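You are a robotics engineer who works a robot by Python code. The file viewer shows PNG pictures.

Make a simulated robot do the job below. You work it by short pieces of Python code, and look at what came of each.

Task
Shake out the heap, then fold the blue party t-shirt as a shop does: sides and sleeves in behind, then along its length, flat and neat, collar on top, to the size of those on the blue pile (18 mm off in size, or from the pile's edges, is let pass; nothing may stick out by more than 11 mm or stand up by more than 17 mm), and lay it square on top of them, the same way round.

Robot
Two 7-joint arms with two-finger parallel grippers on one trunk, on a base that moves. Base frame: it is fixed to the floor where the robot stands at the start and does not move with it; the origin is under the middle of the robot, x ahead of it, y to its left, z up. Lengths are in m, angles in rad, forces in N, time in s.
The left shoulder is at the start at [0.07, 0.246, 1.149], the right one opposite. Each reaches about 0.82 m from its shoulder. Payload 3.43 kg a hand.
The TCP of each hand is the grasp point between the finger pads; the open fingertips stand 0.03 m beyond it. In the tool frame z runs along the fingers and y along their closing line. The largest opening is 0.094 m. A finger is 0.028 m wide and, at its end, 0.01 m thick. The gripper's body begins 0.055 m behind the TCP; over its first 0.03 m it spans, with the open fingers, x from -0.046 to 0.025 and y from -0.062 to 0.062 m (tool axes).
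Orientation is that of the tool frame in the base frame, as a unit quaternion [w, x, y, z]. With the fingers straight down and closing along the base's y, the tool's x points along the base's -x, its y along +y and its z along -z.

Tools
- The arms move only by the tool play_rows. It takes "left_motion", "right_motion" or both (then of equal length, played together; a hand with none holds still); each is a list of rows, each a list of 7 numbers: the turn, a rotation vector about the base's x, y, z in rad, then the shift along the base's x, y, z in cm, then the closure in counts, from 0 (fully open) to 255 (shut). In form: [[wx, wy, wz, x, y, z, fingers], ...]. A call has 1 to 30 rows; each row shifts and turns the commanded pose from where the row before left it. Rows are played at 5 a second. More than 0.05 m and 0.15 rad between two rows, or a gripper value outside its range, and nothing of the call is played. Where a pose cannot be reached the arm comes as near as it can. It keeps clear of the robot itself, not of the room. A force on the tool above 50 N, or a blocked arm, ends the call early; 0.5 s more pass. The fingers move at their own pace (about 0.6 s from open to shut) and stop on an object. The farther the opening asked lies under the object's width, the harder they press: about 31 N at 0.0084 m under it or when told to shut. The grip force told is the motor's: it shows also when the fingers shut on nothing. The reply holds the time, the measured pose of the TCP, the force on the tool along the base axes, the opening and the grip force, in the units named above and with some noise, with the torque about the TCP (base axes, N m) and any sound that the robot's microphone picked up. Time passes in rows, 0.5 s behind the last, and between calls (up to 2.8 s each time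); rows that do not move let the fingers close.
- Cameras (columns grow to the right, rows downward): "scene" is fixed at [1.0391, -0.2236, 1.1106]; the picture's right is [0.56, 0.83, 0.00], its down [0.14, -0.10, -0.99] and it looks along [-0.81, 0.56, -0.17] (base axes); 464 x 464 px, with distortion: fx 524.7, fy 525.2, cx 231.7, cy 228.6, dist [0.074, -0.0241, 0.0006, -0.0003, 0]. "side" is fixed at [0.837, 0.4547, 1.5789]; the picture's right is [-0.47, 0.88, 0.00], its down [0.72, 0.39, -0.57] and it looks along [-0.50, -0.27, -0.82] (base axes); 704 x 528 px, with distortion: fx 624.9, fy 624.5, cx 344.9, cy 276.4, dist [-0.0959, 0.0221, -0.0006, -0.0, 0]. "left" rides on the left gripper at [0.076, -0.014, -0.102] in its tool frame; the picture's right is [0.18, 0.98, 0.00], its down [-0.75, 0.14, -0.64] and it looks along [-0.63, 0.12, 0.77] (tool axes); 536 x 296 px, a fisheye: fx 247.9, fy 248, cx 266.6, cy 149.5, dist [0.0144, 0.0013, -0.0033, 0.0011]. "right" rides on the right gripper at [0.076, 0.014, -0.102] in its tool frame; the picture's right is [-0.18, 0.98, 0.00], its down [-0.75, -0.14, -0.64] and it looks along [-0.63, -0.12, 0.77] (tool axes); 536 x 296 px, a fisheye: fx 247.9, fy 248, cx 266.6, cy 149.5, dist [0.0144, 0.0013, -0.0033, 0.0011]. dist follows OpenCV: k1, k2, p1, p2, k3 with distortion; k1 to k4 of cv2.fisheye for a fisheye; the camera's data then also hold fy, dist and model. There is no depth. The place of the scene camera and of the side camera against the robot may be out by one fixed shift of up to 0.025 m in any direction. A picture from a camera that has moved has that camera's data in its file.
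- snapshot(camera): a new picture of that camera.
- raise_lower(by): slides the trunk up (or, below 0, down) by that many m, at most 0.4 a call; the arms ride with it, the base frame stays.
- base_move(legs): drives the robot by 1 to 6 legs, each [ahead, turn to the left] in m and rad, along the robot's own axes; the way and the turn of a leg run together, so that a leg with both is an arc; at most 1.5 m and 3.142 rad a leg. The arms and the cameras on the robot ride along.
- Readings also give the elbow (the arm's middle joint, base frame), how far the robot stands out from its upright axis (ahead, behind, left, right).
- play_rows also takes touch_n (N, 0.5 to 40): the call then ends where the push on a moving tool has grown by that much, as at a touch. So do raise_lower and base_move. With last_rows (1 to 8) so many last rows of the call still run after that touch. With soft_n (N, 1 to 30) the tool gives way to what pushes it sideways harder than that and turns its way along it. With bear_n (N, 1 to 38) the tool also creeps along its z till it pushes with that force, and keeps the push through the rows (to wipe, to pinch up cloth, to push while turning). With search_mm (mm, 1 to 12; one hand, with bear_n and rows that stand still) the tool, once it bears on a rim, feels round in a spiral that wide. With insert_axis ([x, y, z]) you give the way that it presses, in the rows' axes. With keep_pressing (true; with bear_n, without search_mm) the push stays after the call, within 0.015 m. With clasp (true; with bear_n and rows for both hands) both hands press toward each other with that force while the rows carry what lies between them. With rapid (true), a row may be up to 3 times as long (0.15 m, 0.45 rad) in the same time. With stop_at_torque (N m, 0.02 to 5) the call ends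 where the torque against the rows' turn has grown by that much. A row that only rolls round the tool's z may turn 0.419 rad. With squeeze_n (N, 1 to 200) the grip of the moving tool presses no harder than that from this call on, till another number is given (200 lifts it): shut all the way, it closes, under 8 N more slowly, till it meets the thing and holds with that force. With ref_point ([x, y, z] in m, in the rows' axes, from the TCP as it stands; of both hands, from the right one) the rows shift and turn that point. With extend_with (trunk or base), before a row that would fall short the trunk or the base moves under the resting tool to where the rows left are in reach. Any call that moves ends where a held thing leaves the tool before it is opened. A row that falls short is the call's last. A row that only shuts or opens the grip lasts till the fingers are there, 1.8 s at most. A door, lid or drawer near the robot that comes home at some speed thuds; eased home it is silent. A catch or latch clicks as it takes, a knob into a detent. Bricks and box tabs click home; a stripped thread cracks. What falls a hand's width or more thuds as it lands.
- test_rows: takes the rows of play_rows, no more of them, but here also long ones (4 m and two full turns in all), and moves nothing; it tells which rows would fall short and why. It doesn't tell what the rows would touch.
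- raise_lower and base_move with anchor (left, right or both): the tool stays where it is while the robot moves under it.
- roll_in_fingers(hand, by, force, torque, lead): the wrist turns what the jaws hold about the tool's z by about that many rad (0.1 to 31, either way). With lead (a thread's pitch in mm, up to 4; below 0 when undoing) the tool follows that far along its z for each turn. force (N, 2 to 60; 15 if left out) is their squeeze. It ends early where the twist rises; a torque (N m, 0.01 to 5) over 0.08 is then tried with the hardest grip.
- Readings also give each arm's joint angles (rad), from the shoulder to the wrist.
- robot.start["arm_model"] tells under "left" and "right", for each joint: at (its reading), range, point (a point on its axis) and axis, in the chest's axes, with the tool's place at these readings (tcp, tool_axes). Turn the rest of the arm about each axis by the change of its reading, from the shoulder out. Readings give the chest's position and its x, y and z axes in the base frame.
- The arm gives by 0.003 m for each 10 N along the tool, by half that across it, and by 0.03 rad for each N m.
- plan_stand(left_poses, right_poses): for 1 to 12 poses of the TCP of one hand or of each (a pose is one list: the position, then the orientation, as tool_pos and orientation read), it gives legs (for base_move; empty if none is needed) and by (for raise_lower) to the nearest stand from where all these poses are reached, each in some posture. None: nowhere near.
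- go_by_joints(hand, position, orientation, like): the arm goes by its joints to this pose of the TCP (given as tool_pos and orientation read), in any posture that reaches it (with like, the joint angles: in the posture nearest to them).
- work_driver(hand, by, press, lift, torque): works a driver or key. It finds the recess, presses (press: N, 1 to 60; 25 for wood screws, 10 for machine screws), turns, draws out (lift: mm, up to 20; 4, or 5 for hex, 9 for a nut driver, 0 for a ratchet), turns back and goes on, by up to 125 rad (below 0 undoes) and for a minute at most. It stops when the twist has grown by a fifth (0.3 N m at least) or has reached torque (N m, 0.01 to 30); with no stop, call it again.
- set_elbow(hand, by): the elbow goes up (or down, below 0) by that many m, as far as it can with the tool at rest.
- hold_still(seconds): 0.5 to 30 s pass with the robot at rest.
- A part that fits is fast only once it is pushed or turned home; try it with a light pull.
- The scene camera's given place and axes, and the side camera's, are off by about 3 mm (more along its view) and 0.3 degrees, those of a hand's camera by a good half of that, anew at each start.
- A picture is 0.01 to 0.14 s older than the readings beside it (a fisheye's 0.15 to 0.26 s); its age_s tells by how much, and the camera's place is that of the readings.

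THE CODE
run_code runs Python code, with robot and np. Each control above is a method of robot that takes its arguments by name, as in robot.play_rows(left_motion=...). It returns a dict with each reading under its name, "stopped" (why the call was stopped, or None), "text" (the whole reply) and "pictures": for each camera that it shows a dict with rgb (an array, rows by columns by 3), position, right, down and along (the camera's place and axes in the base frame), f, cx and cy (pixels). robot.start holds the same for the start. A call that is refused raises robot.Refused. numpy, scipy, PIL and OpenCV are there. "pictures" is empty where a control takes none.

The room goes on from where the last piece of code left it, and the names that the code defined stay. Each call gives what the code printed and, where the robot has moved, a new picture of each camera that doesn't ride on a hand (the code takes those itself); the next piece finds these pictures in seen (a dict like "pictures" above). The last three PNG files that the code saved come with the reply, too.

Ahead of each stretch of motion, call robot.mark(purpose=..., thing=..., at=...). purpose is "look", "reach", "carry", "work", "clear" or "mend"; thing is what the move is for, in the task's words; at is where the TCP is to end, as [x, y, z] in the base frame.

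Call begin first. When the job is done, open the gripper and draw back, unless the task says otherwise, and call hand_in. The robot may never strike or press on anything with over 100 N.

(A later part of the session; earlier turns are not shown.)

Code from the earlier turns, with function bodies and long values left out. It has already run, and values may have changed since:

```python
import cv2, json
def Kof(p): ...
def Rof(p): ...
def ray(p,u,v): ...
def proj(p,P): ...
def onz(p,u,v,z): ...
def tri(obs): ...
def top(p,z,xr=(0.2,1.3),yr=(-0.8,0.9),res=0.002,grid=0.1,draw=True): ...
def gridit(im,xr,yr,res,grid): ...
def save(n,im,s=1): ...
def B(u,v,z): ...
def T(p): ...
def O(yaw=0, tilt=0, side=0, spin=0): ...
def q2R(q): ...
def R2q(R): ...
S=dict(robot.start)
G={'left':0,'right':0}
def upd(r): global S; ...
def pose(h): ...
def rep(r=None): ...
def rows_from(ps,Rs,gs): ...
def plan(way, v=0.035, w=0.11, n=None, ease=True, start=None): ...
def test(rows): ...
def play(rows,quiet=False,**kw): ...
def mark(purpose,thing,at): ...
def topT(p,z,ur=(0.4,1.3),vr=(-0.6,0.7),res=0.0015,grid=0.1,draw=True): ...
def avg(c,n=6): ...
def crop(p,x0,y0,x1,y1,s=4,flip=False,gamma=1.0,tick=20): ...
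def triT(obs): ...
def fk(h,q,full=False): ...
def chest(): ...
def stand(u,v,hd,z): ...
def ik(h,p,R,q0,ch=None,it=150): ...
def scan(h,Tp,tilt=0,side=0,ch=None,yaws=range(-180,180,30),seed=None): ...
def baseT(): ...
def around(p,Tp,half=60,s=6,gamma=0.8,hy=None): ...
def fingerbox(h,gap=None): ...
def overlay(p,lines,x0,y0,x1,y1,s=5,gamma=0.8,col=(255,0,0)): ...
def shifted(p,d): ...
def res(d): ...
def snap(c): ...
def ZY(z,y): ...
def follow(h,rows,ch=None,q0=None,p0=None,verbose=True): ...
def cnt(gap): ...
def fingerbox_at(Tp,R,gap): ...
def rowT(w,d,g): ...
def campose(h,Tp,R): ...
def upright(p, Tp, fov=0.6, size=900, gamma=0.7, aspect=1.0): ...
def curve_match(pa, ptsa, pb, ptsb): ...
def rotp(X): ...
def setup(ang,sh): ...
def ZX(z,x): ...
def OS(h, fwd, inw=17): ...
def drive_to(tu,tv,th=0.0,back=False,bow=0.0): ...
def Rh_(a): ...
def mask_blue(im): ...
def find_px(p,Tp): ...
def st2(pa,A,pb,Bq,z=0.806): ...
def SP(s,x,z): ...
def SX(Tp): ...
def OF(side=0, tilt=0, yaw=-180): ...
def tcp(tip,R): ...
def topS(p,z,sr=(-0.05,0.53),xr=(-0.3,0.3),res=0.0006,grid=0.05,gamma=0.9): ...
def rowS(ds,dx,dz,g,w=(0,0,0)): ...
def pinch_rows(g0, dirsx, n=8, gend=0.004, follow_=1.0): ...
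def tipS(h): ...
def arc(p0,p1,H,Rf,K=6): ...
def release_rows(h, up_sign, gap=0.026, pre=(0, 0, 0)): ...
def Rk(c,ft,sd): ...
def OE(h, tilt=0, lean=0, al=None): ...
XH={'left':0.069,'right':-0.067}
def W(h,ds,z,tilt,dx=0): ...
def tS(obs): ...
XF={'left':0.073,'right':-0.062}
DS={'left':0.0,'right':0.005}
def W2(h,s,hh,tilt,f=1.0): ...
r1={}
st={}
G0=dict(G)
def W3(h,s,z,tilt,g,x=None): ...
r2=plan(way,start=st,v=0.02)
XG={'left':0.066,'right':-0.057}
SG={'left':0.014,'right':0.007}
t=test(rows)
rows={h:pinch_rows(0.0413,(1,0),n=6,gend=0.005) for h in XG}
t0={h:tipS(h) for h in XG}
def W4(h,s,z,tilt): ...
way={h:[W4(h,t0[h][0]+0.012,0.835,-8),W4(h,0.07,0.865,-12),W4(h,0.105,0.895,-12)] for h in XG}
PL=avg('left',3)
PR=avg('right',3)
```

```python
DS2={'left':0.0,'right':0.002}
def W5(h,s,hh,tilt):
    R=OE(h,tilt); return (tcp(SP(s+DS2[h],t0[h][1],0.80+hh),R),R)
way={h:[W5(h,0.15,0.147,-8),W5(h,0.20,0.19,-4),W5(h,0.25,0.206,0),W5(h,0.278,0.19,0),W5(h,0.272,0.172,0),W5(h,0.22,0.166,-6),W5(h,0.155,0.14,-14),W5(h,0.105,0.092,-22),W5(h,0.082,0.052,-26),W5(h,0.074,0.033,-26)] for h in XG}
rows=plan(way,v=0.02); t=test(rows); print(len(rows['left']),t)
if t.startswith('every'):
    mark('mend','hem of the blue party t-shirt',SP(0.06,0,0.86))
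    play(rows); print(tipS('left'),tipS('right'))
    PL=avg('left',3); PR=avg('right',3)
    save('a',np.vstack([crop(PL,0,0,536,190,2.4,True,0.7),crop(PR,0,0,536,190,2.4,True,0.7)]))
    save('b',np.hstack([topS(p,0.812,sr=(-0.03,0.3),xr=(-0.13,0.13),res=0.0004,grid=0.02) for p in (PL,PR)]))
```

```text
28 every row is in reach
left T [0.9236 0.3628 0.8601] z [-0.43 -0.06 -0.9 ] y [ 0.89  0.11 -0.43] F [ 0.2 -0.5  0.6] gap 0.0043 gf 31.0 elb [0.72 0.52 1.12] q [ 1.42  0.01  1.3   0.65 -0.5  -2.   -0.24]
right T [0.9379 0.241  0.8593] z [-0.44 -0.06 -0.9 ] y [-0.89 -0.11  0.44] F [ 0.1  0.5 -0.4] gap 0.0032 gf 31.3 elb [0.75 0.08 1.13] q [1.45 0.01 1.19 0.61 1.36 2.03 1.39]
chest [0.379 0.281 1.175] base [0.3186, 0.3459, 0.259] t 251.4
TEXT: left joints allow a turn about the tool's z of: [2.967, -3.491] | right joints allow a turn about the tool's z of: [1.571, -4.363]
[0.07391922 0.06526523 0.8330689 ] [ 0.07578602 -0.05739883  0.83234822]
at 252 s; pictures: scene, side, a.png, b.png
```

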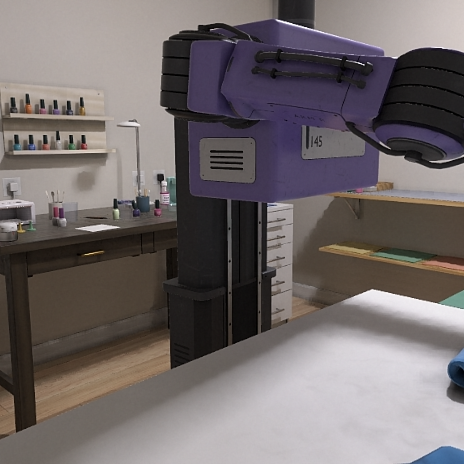

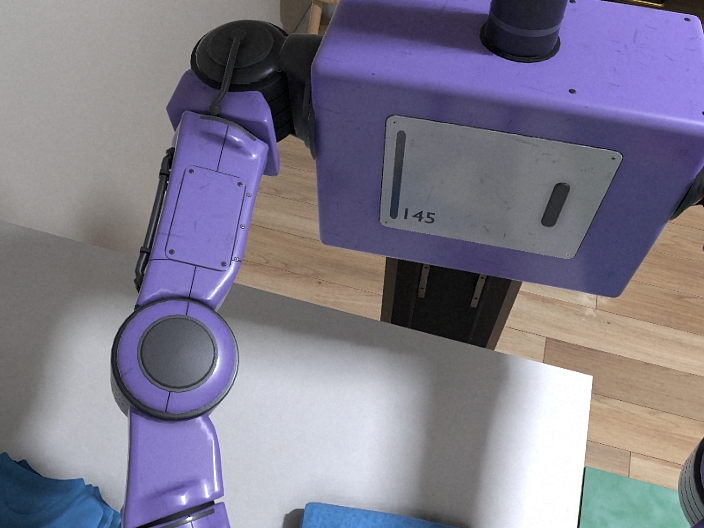

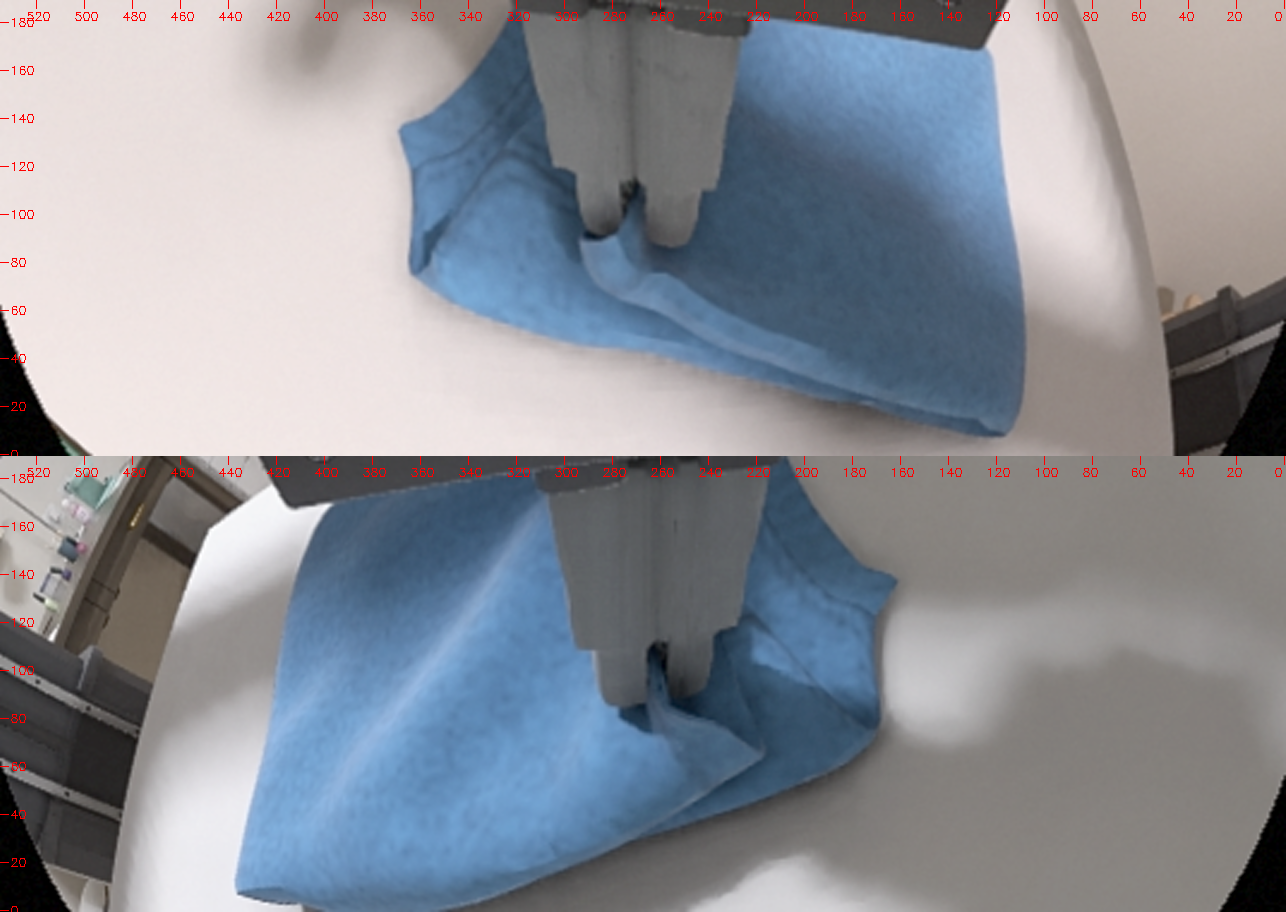

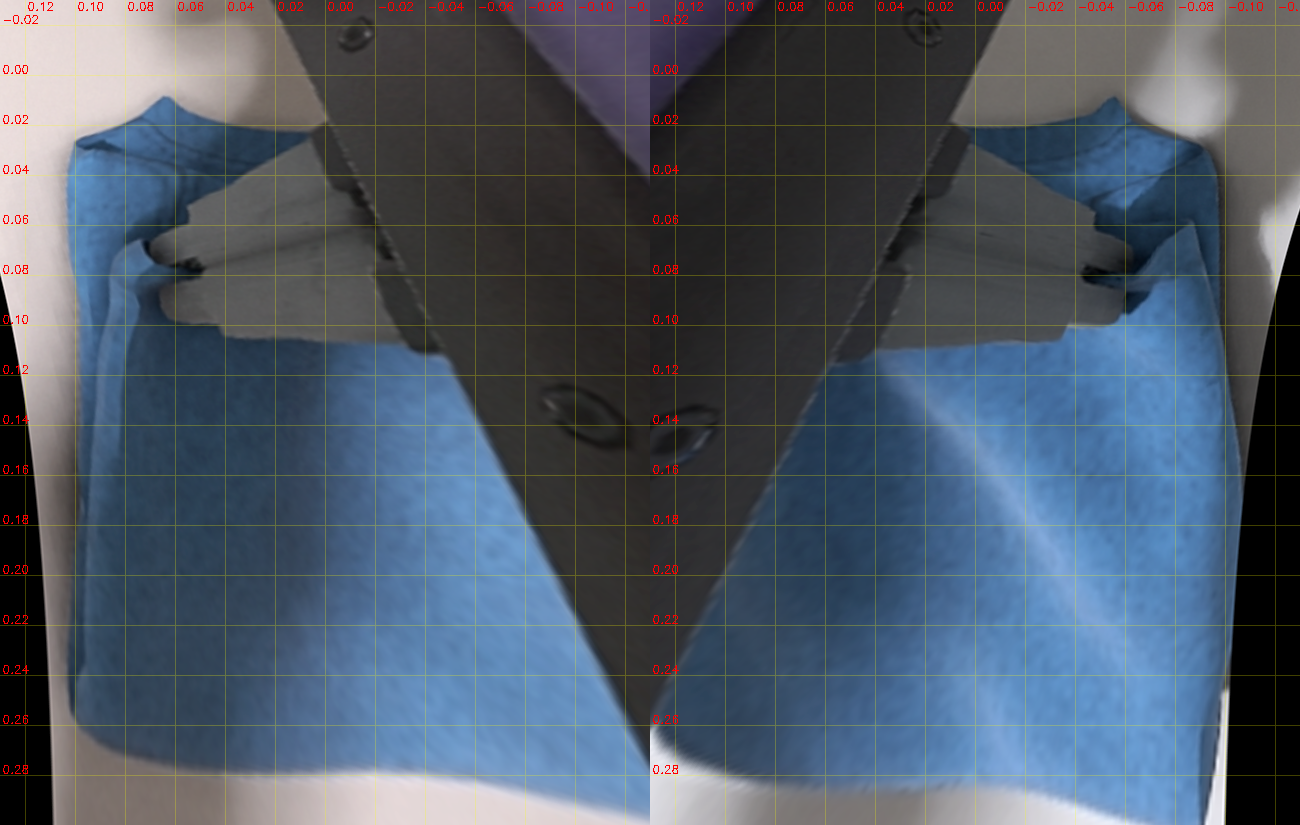

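```python
Ps=avg('side',4); Pc=avg('scene',8)
save('a',crop(Pc,414,330,464,410,11,False,0.55,10)); save('b',topS(Ps,0.815,sr=(0.2,0.34),xr=(-0.15,0.12),res=0.0003,grid=0.02))
save('c',crop(PR,160,0,460,190,4.2,True,0.7))
```

```text
at 255 s; pictures: a.png, b.png, c.png
```

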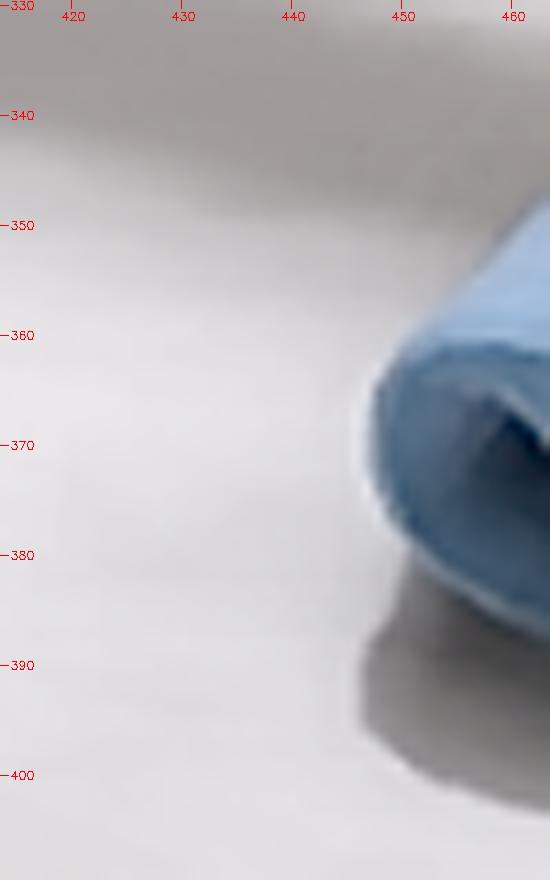

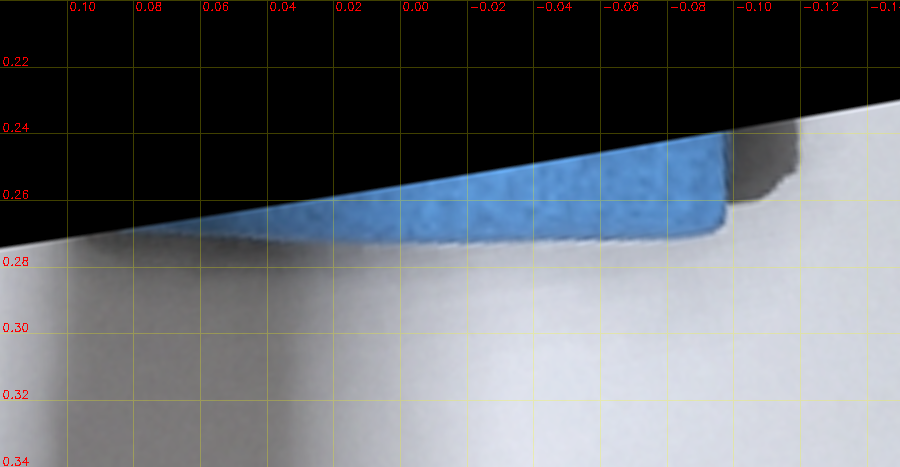

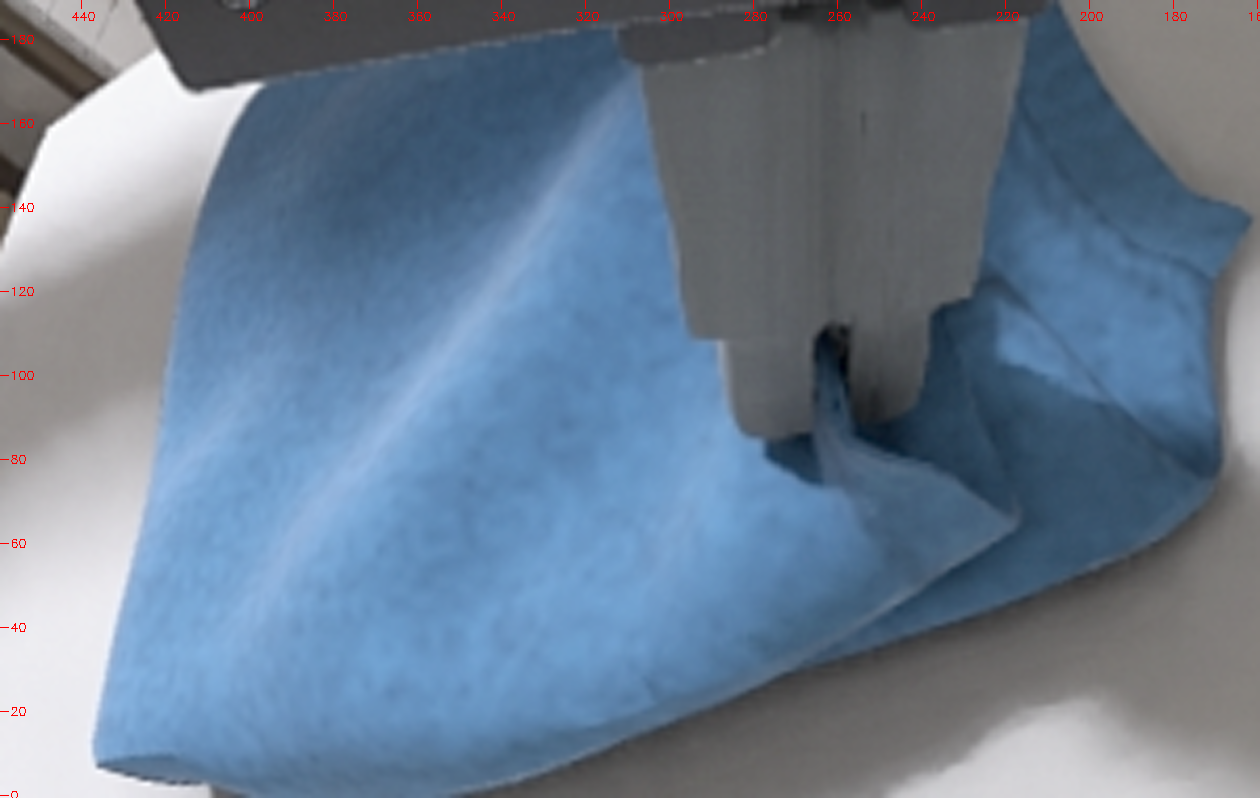

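```python
way={h:[W5(h,0.056,0.028,-26)] for h in XG}
rows=plan(way,v=0.006); t=test(rows); print(len(rows['left']),t)
if t.startswith('every'):
    play(rows); print(tipS('left'),tipS('right'))
    PL=avg('left',3); PR=avg('right',3); Ps=avg('side',4); Pc=avg('scene',8)
    save('a',np.vstack([crop(PL,0,0,536,190,2.4,True,0.7),crop(PR,0,0,536,190,2.4,True,0.7)]))
    save('b',np.hstack([topS(p,0.812,sr=(-0.03,0.3),xr=(-0.13,0.13),res=0.0004,grid=0.02) for p in (PL,PR)]))
    save('c',topS(Ps,0.815,sr=(0.2,0.34),xr=(-0.15,0.12),res=0.0003,grid=0.02))
```

```text
5 left hand would fall short: row 5 (row 5: the arm is stretched; short by 0.004 m and 0.0 rad; the last pose is in reach with the trunk moved by -0.05 m; with extend_with the robot looks for a place from which the rows are in reach)
right hand would fall short: row 5 (row 5: the arm is stretched; short by 0.003 m and 0.0 rad; the last pose is in reach with the trunk moved by -0.05 m; with extend_with the robot looks for a place from which the rows are in reach)
at 255 s; pictures: scene, side
```

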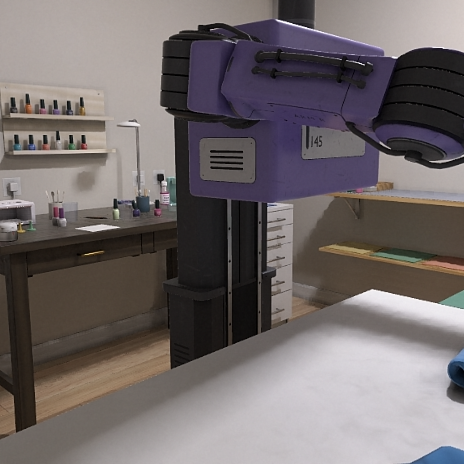

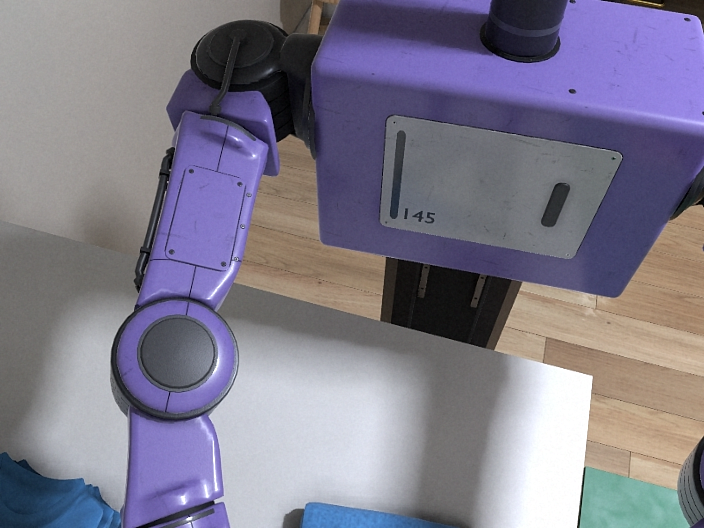

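```python
def views():
    global PL,PR,Ps,Pc
    PL=avg('left',3); PR=avg('right',3); Ps=avg('side',3); Pc=avg('scene',4)
way={h:[W5(h,0.056,0.028,-19)] for h in XG}
rows=plan(way,v=0.006); t=test(rows); print(len(rows['left']),t)
if t.startswith('every'):
    play(rows); print(tipS('left'),tipS('right')); views()
    save('a',np.vstack([crop(PL,0,0,536,190,2.4,True,0.7),crop(PR,0,0,536,190,2.4,True,0.7)]))
    save('b',np.hstack([topS(p,0.812,sr=(-0.03,0.3),xr=(-0.13,0.13),res=0.0004,grid=0.02) for p in (PL,PR)]))
    save('c',topS(Ps,0.815,sr=(0.2,0.34),xr=(-0.15,0.12),res=0.0003,grid=0.02))
```

```text
5 every row is in reach
left T [0.9385 0.3653 0.8556] z [-0.33 -0.04 -0.94] y [ 0.93  0.13 -0.34] F [-0.2 -0.5 -0.1] gap 0.0043 gf 31.3 elb [0.72 0.53 1.13] q [ 1.44  0.03  1.27  0.7  -0.61 -1.86 -0.28]
right T [0.9519 0.2433 0.8564] z [-0.32 -0.04 -0.95] y [-0.94 -0.12  0.33] F [ 0.1  0.4 -0.7] gap 0.0032 gf 30.9 elb [0.75 0.06 1.13] q [1.46 0.07 1.24 0.73 1.34 1.87 1.52]
chest [0.379 0.281 1.175] base [0.3187, 0.3459, 0.259] t 256.6
TEXT: left joints allow a turn about the tool's z of: [2.793, -3.491] | right joints allow a turn about the tool's z of: [1.396, -4.538]
[0.05583321 0.06582354 0.82734282] [ 0.05816449 -0.05688245  0.82803056]
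at 257 s; pictures: scene, side, a.png, b.png, c.png
```

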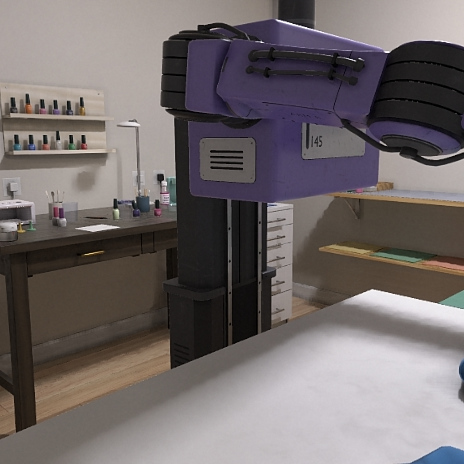

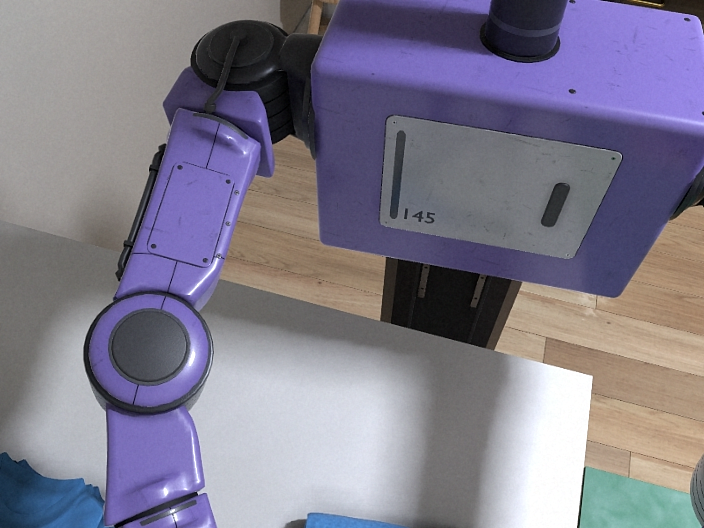

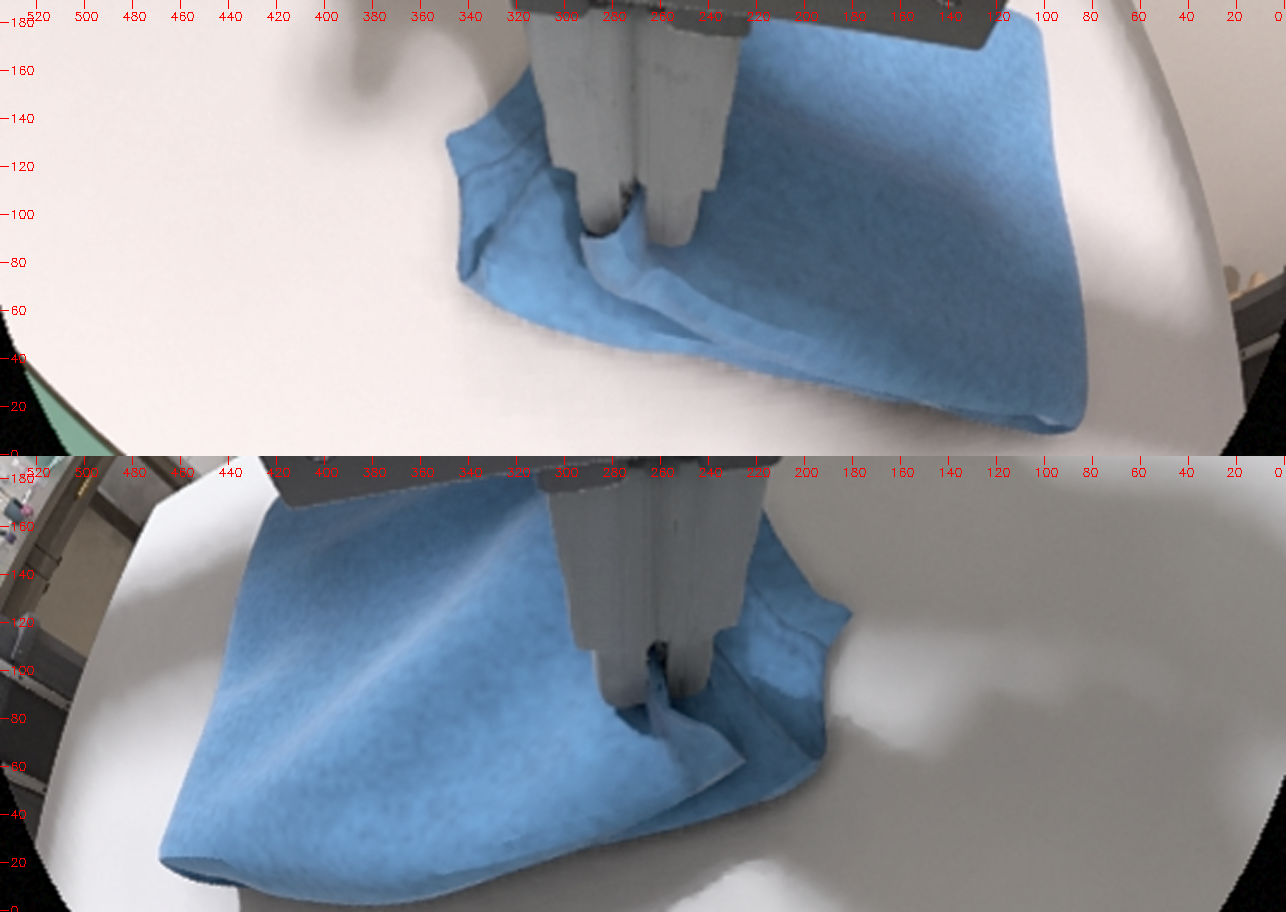

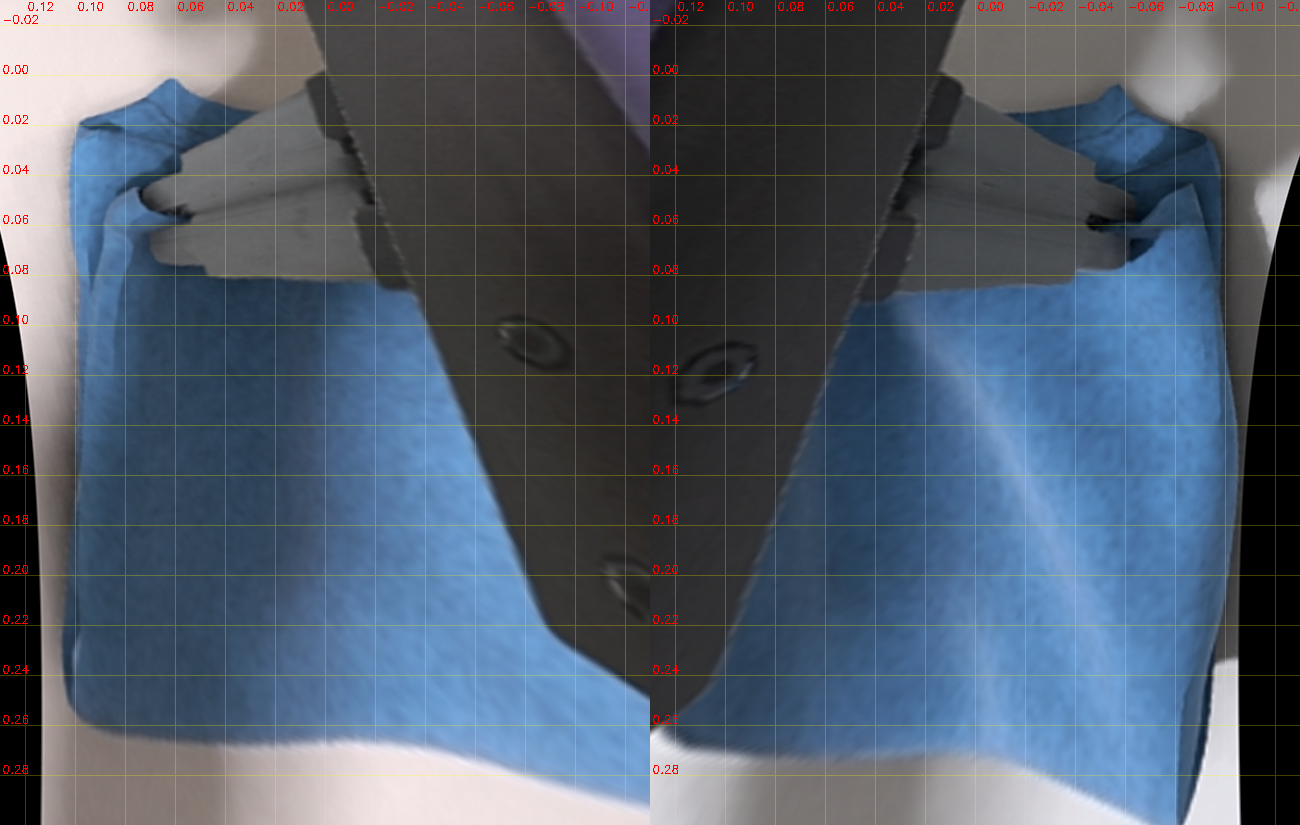

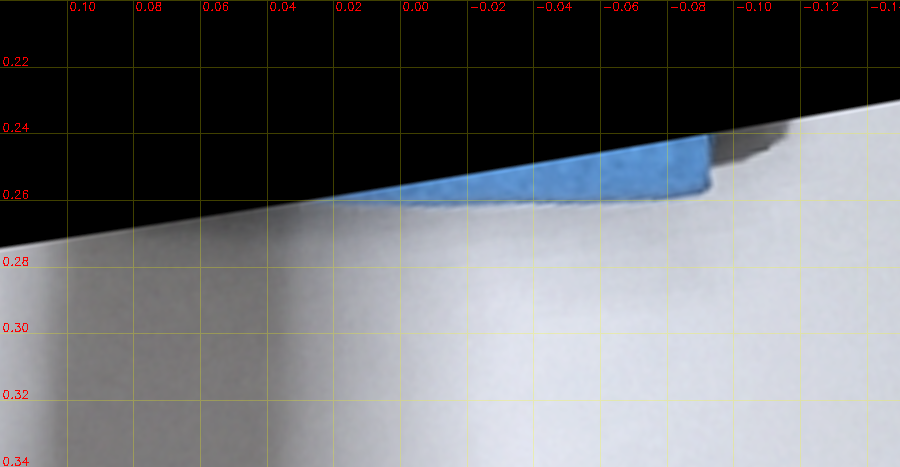

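```python
views()
print(tipS('left'),tipS('right'))
save('side.png',crop(Ps,150,150,560,480,2.4))
from PIL import Image
im=np.vstack([PL['rgb'],PR['rgb']])
save('hands.png',np.array(Image.fromarray(im).resize((1072,1184),Image.LANCZOS)))
save('scene.png',np.array(Image.fromarray(Pc['rgb']).resize((1160,1160),Image.LANCZOS)))
```

```text
[0.05583321 0.06582354 0.82734282] [ 0.05816449 -0.05688245  0.82803056]
at 257 s; pictures: side.png.png, hands.png.png, scene.png.png
```

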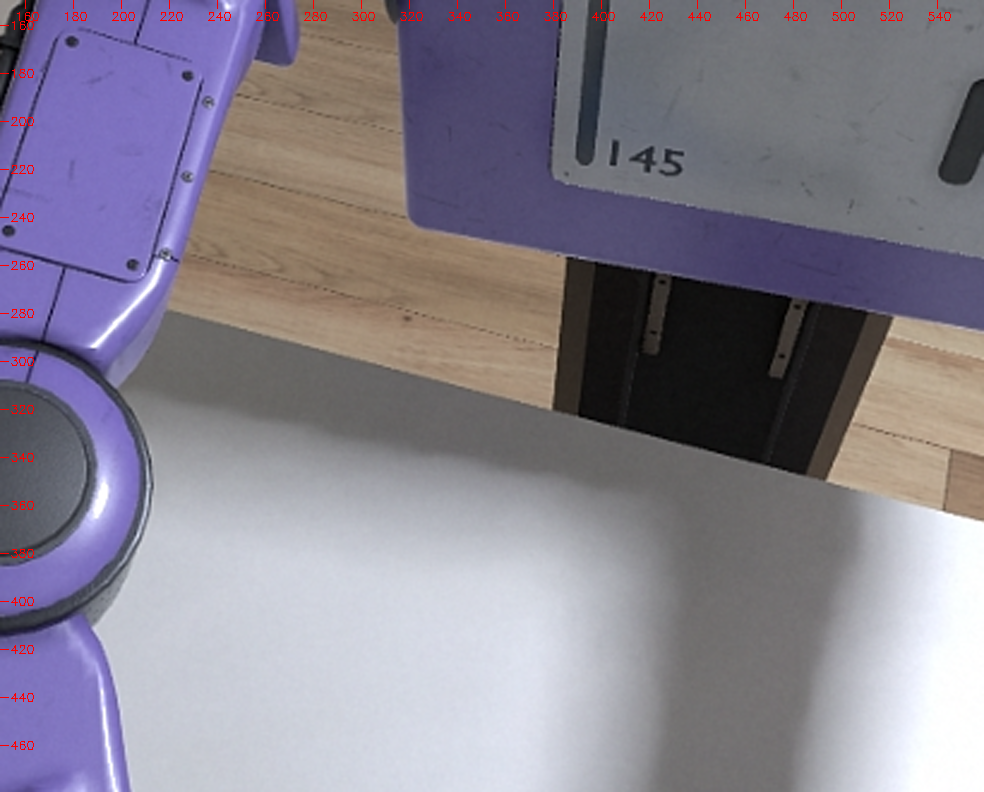

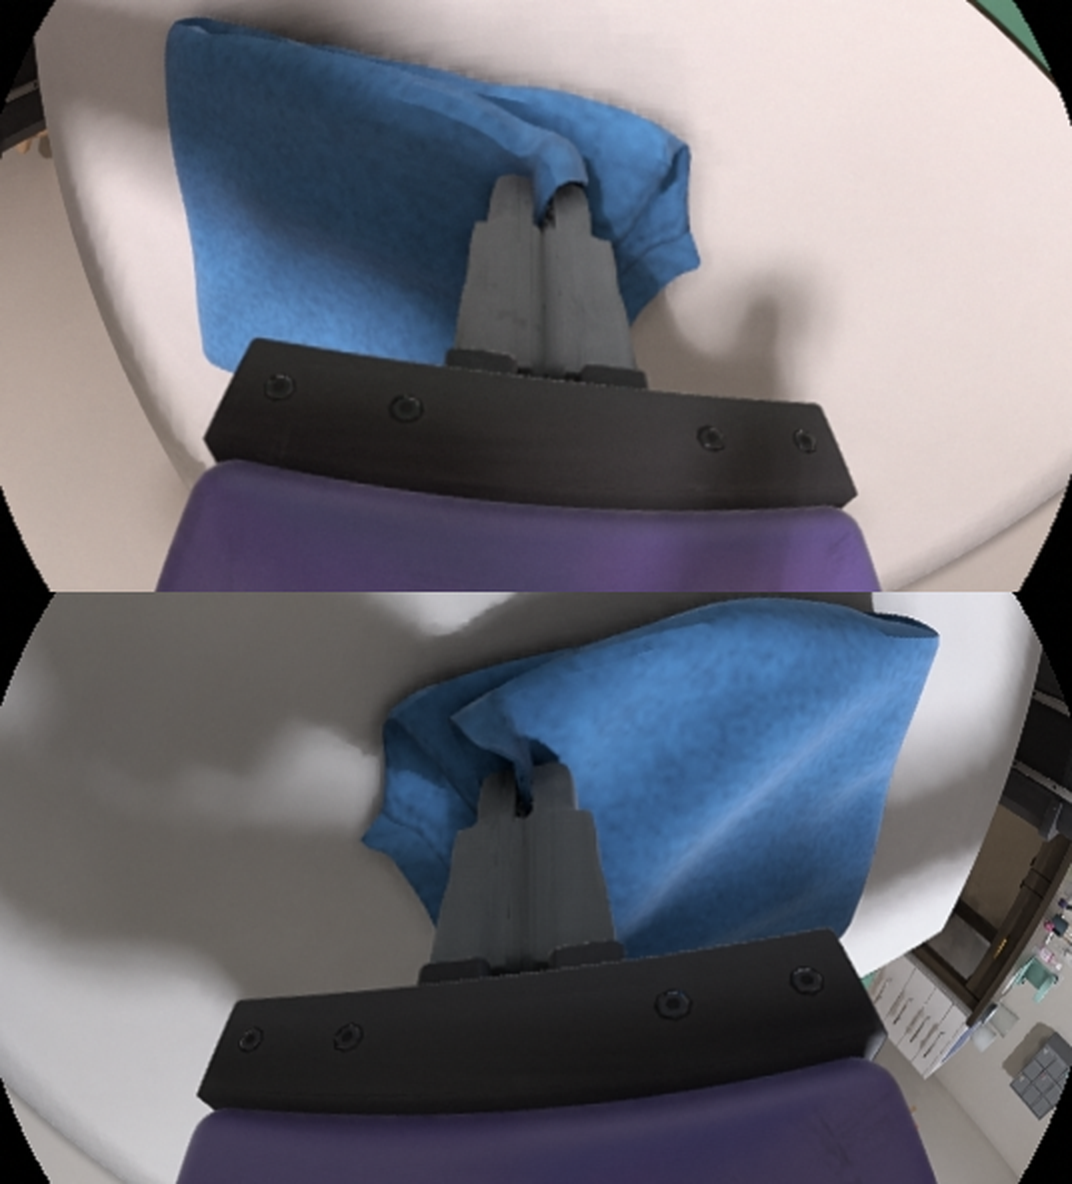

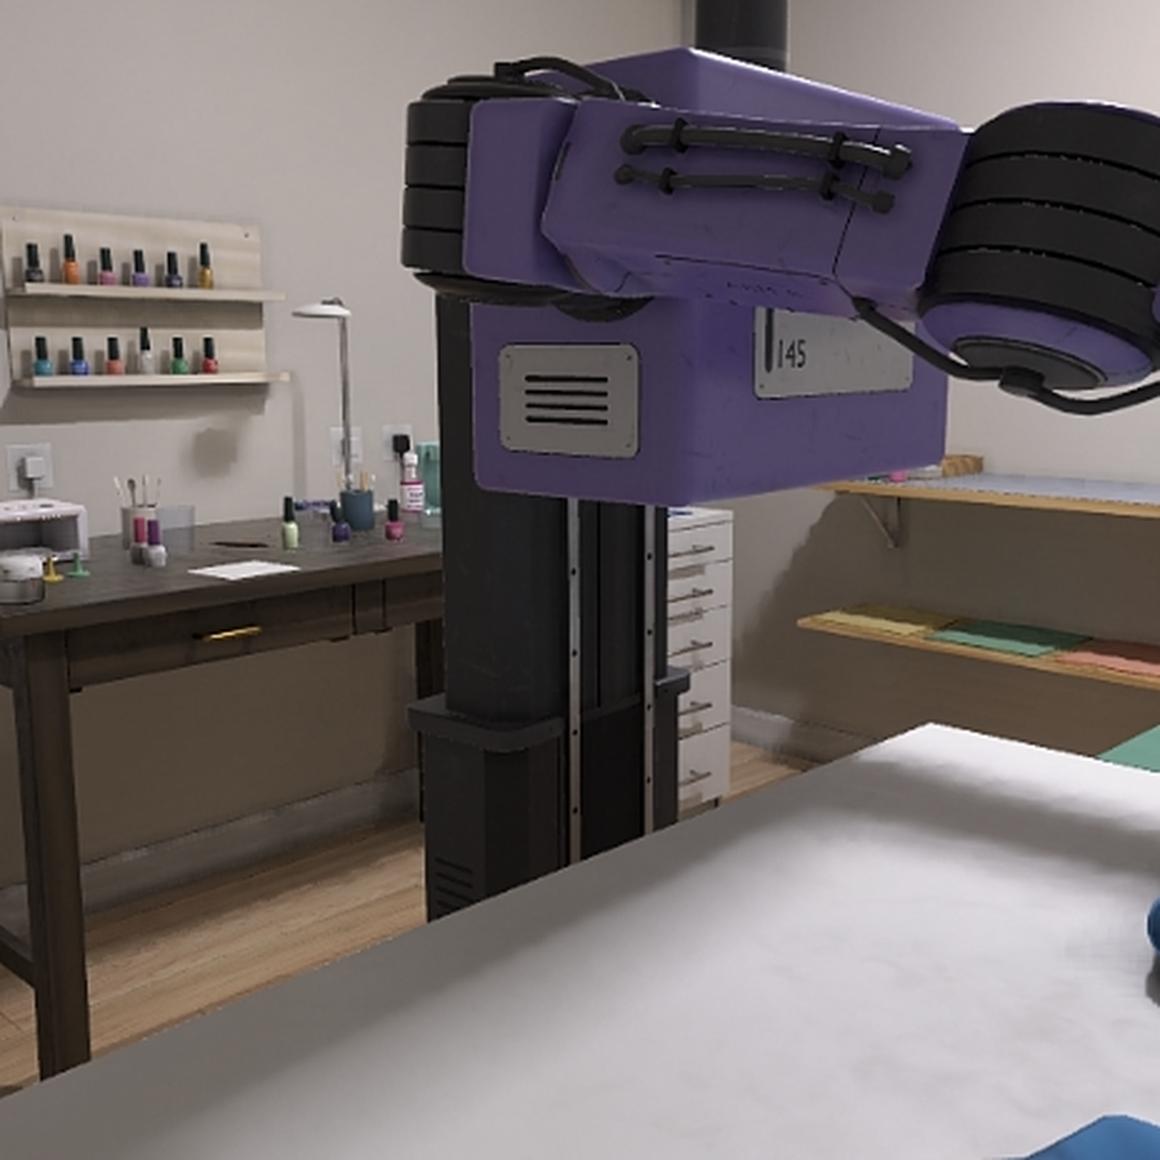

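```python
save('side',cv2.resize(Ps['rgb'],None,fx=1.6,fy=1.6,interpolation=cv2.INTER_CUBIC))
save('r',crop(PR,170,0,500,200,3.4,gamma=0.7))
save('l',crop(PL,60,0,390,200,3.4,gamma=0.7))
print(S['text'])
```

```text
clock: 256.6
left_tool_pos: [0.8489, 0.5419, 0.8556]
left_orientation: [-0.1, 0.571, 0.803, -0.138]
left_force: [-0.1, -0.5, -0.1]
left_torque: [0.02, -0.01, -0.01]
left_finger_gap: 0.0043
left_gripper_force: 31.3
left_joint angles: [1.438, 0.033, 1.271, 0.7, -0.606, -1.861, -0.279]
left_elbow: [0.602, 0.662, 1.128]
right_tool_pos: [0.8859, 0.4249, 0.8564]
right_orientation: [0.134, 0.802, -0.574, -0.096]
right_force: [0.0, 0.4, -0.7]
right_torque: [-0.06, 0.0, 0.04]
right_finger_gap: 0.0032
right_gripper_force: 30.9
right_joint angles: [1.459, 0.073, 1.237, 0.731, 1.339, 1.869, 1.524]
right_elbow: [0.724, 0.21, 1.133]
left joints allow a turn about the tool's z of: [2.793, -3.491]
right joints allow a turn about the tool's z of: [1.396, -4.538]
trunk travel left (down, up): [-0.755, 0.085]
robot x, y, heading: [0.3187, 0.3459, 0.259]
stands out: [0.69, 0.27, 0.31, 0.32]
chest position: [0.3168, 0.3498, 1.1753]
chest axes: [[0.9662, 0.2578, -0.0002], [-0.2578, 0.9662, 0.0], [0.0002, 0.0, 1.0]]
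at 257 s; pictures: side.png, r.png, l.png
```

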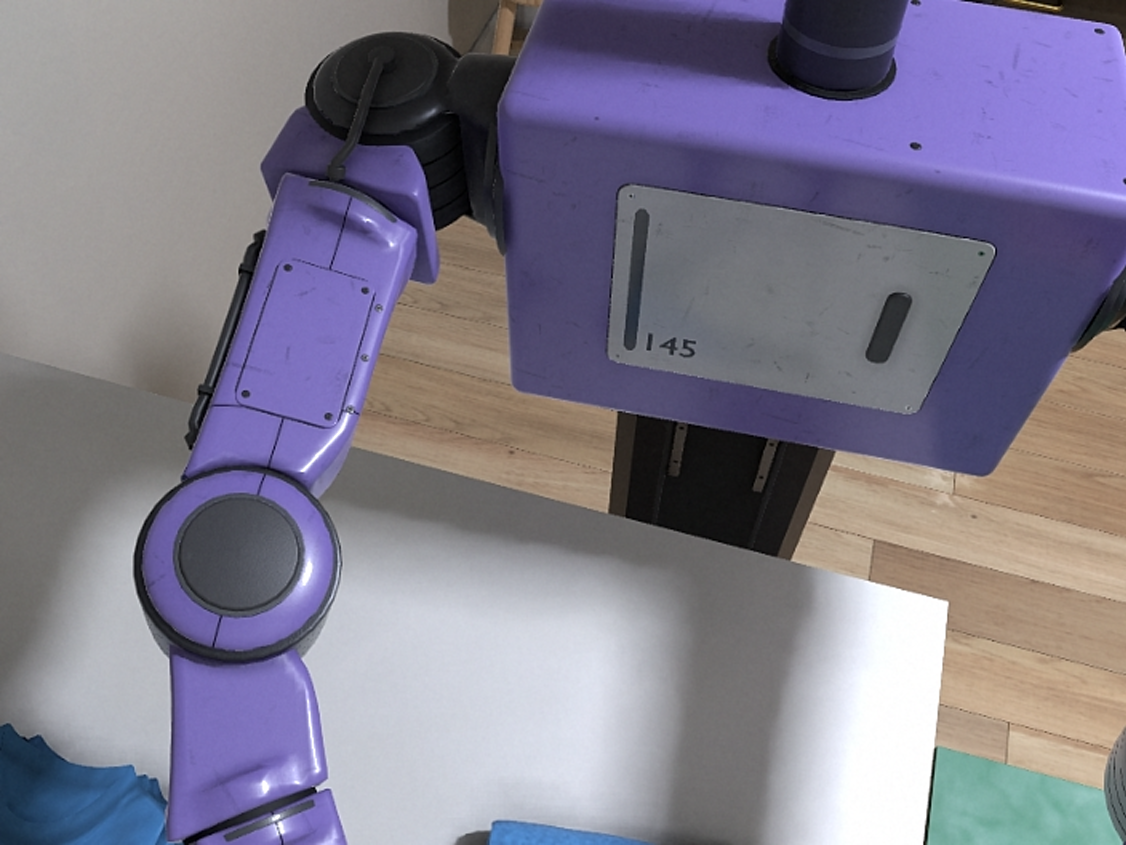

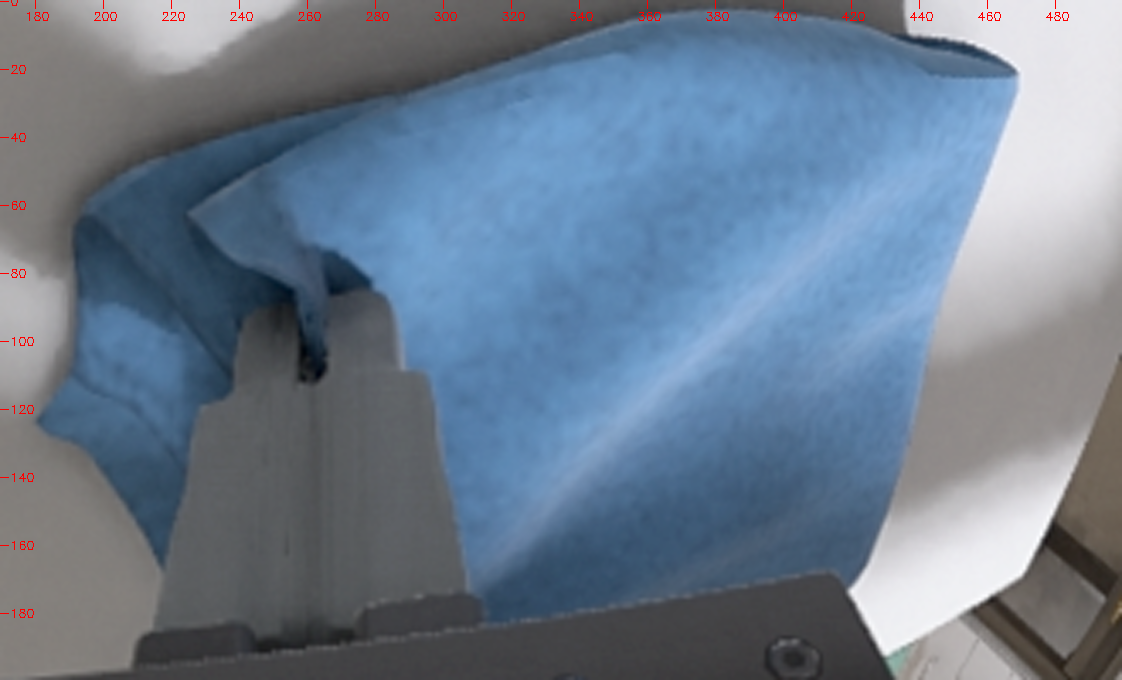

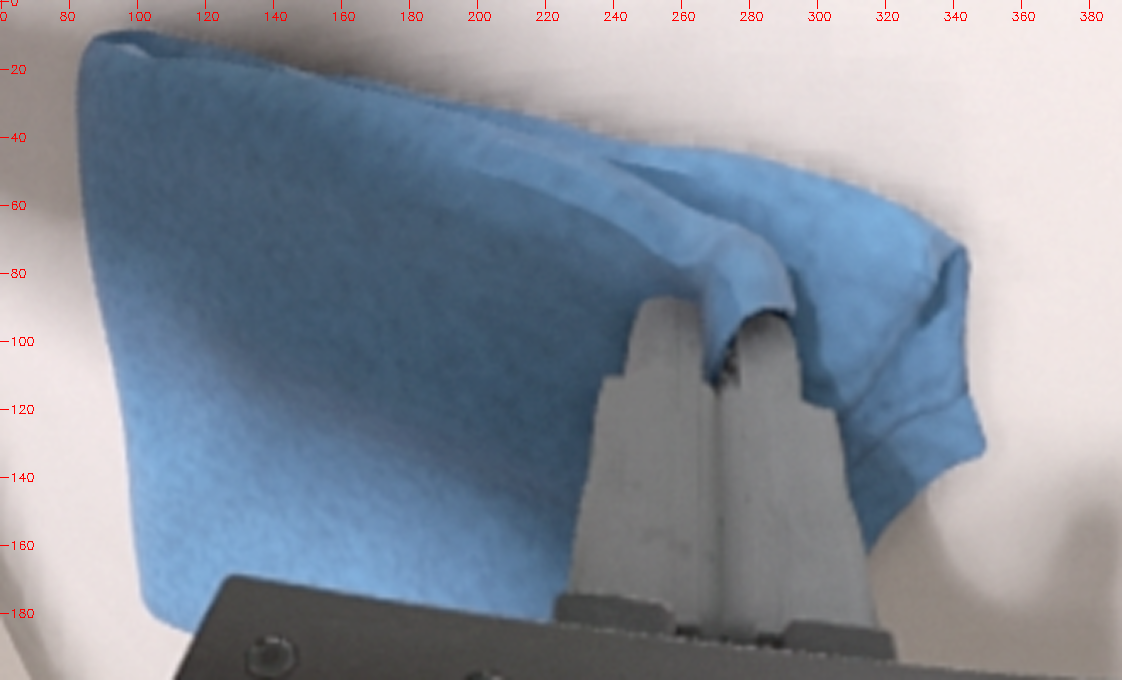

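```python
a=topS(PL,0.815,(-0.03,0.30),(-0.15,0.15),0.0005,0.025)
b=topS(PR,0.815,(-0.03,0.30),(-0.15,0.15),0.0005,0.025)
save('tops',np.hstack([a,b]))
save('sc',crop(Pc,420,330,464,420,10))
save('sd',crop(Ps,270,490,480,528,5))
print(SX(T(PL['position'])),SX(T(PR['position'])))
```

```text
[0.02517893 0.14150668 0.9569    ] [ 0.02910864 -0.13242245  0.9582    ]
at 257 s; pictures: tops.png, sc.png, sd.png
```

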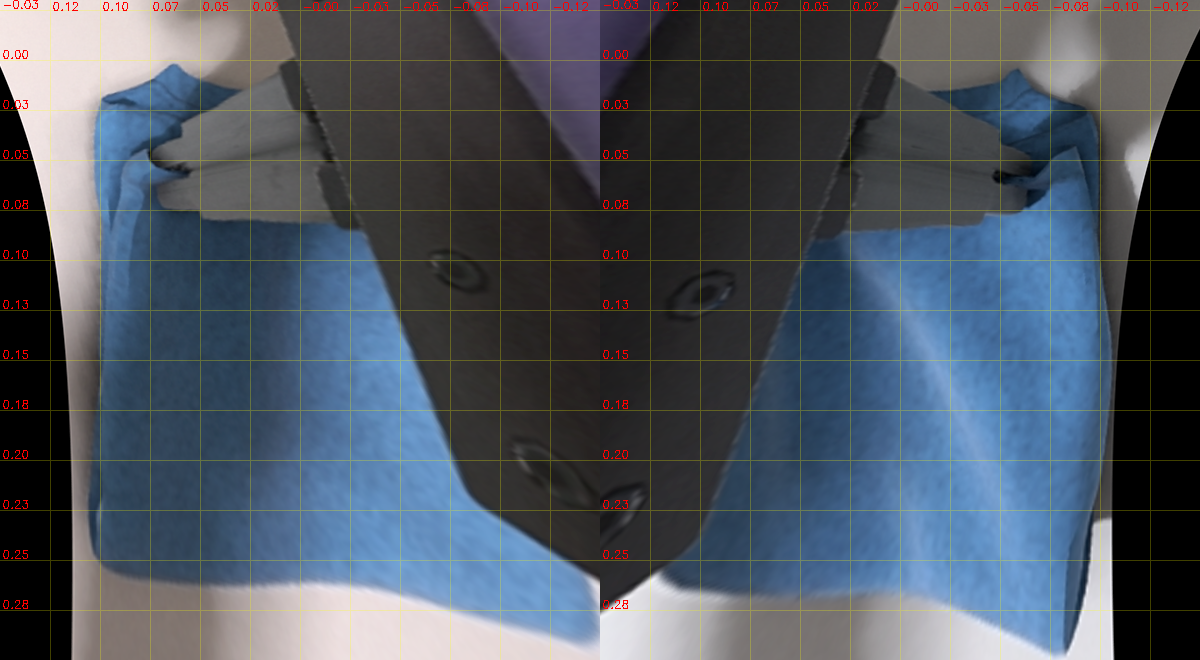

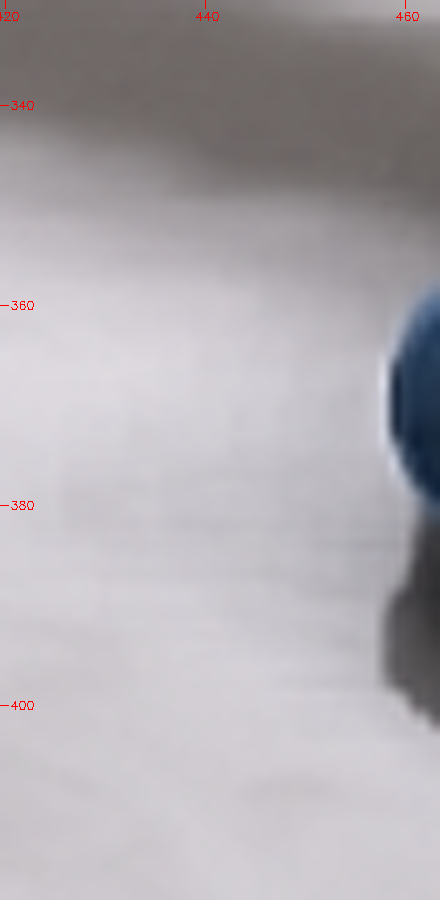

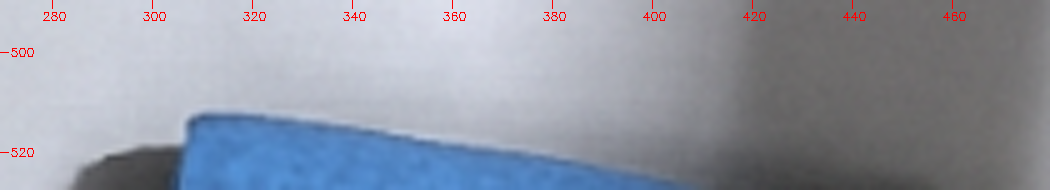

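```python
xl,xr=tipS('left')[1],tipS('right')[1]
def WH(h,s,hh,tilt,x=None):
    R=OE(h,tilt); x=(xl if h=='left' else xr) if x is None else x
    return (tcp(SP(s,x,0.80+hh),R),R)
way={h:[WH(h,0.078,0.085,-19),WH(h,0.115,0.145,-19)] for h in ['left','right']}
rows=plan(way,v=0.022)
print(len(rows['left']),test(rows))
```

```text
8 every row is in reach
at 257 s; pictures: scene, side
```

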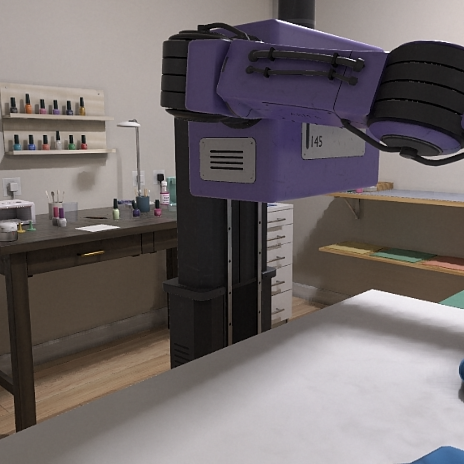

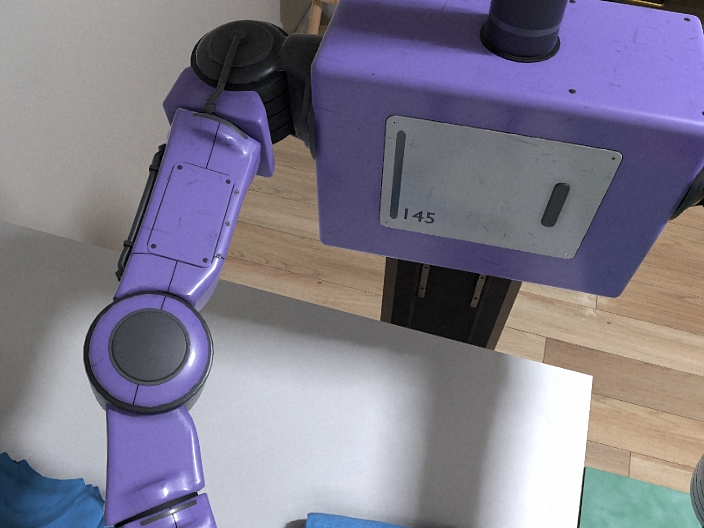

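```python
mark('mend','blue party t-shirt',way['right'][-1][0])
play(rows,quiet=True)
views()
def hands(name='hands',g=0.75):
    im=np.vstack([PL['rgb'],PR['rgb']]); im=(255*(im/255.)**g).astype(np.uint8)
    save(name,np.array(Image.fromarray(im).resize((1072,1184),Image.LANCZOS)))
hands()
a=topS(PL,0.808,(-0.03,0.33),(-0.15,0.15),0.0005,0.025)
b=topS(PR,0.808,(-0.03,0.33),(-0.15,0.15),0.0005,0.025)
save('tops',np.hstack([a,b]))
print(tipS('left'),tipS('right'),S['left_finger_gap'],S['right_finger_gap'])
```

```text
[0.11504452 0.06566963 0.94562511] [ 0.11454859 -0.05682034  0.94513056] 0.0043 0.0032
at 259 s; pictures: scene, side, hands.png, tops.png
```

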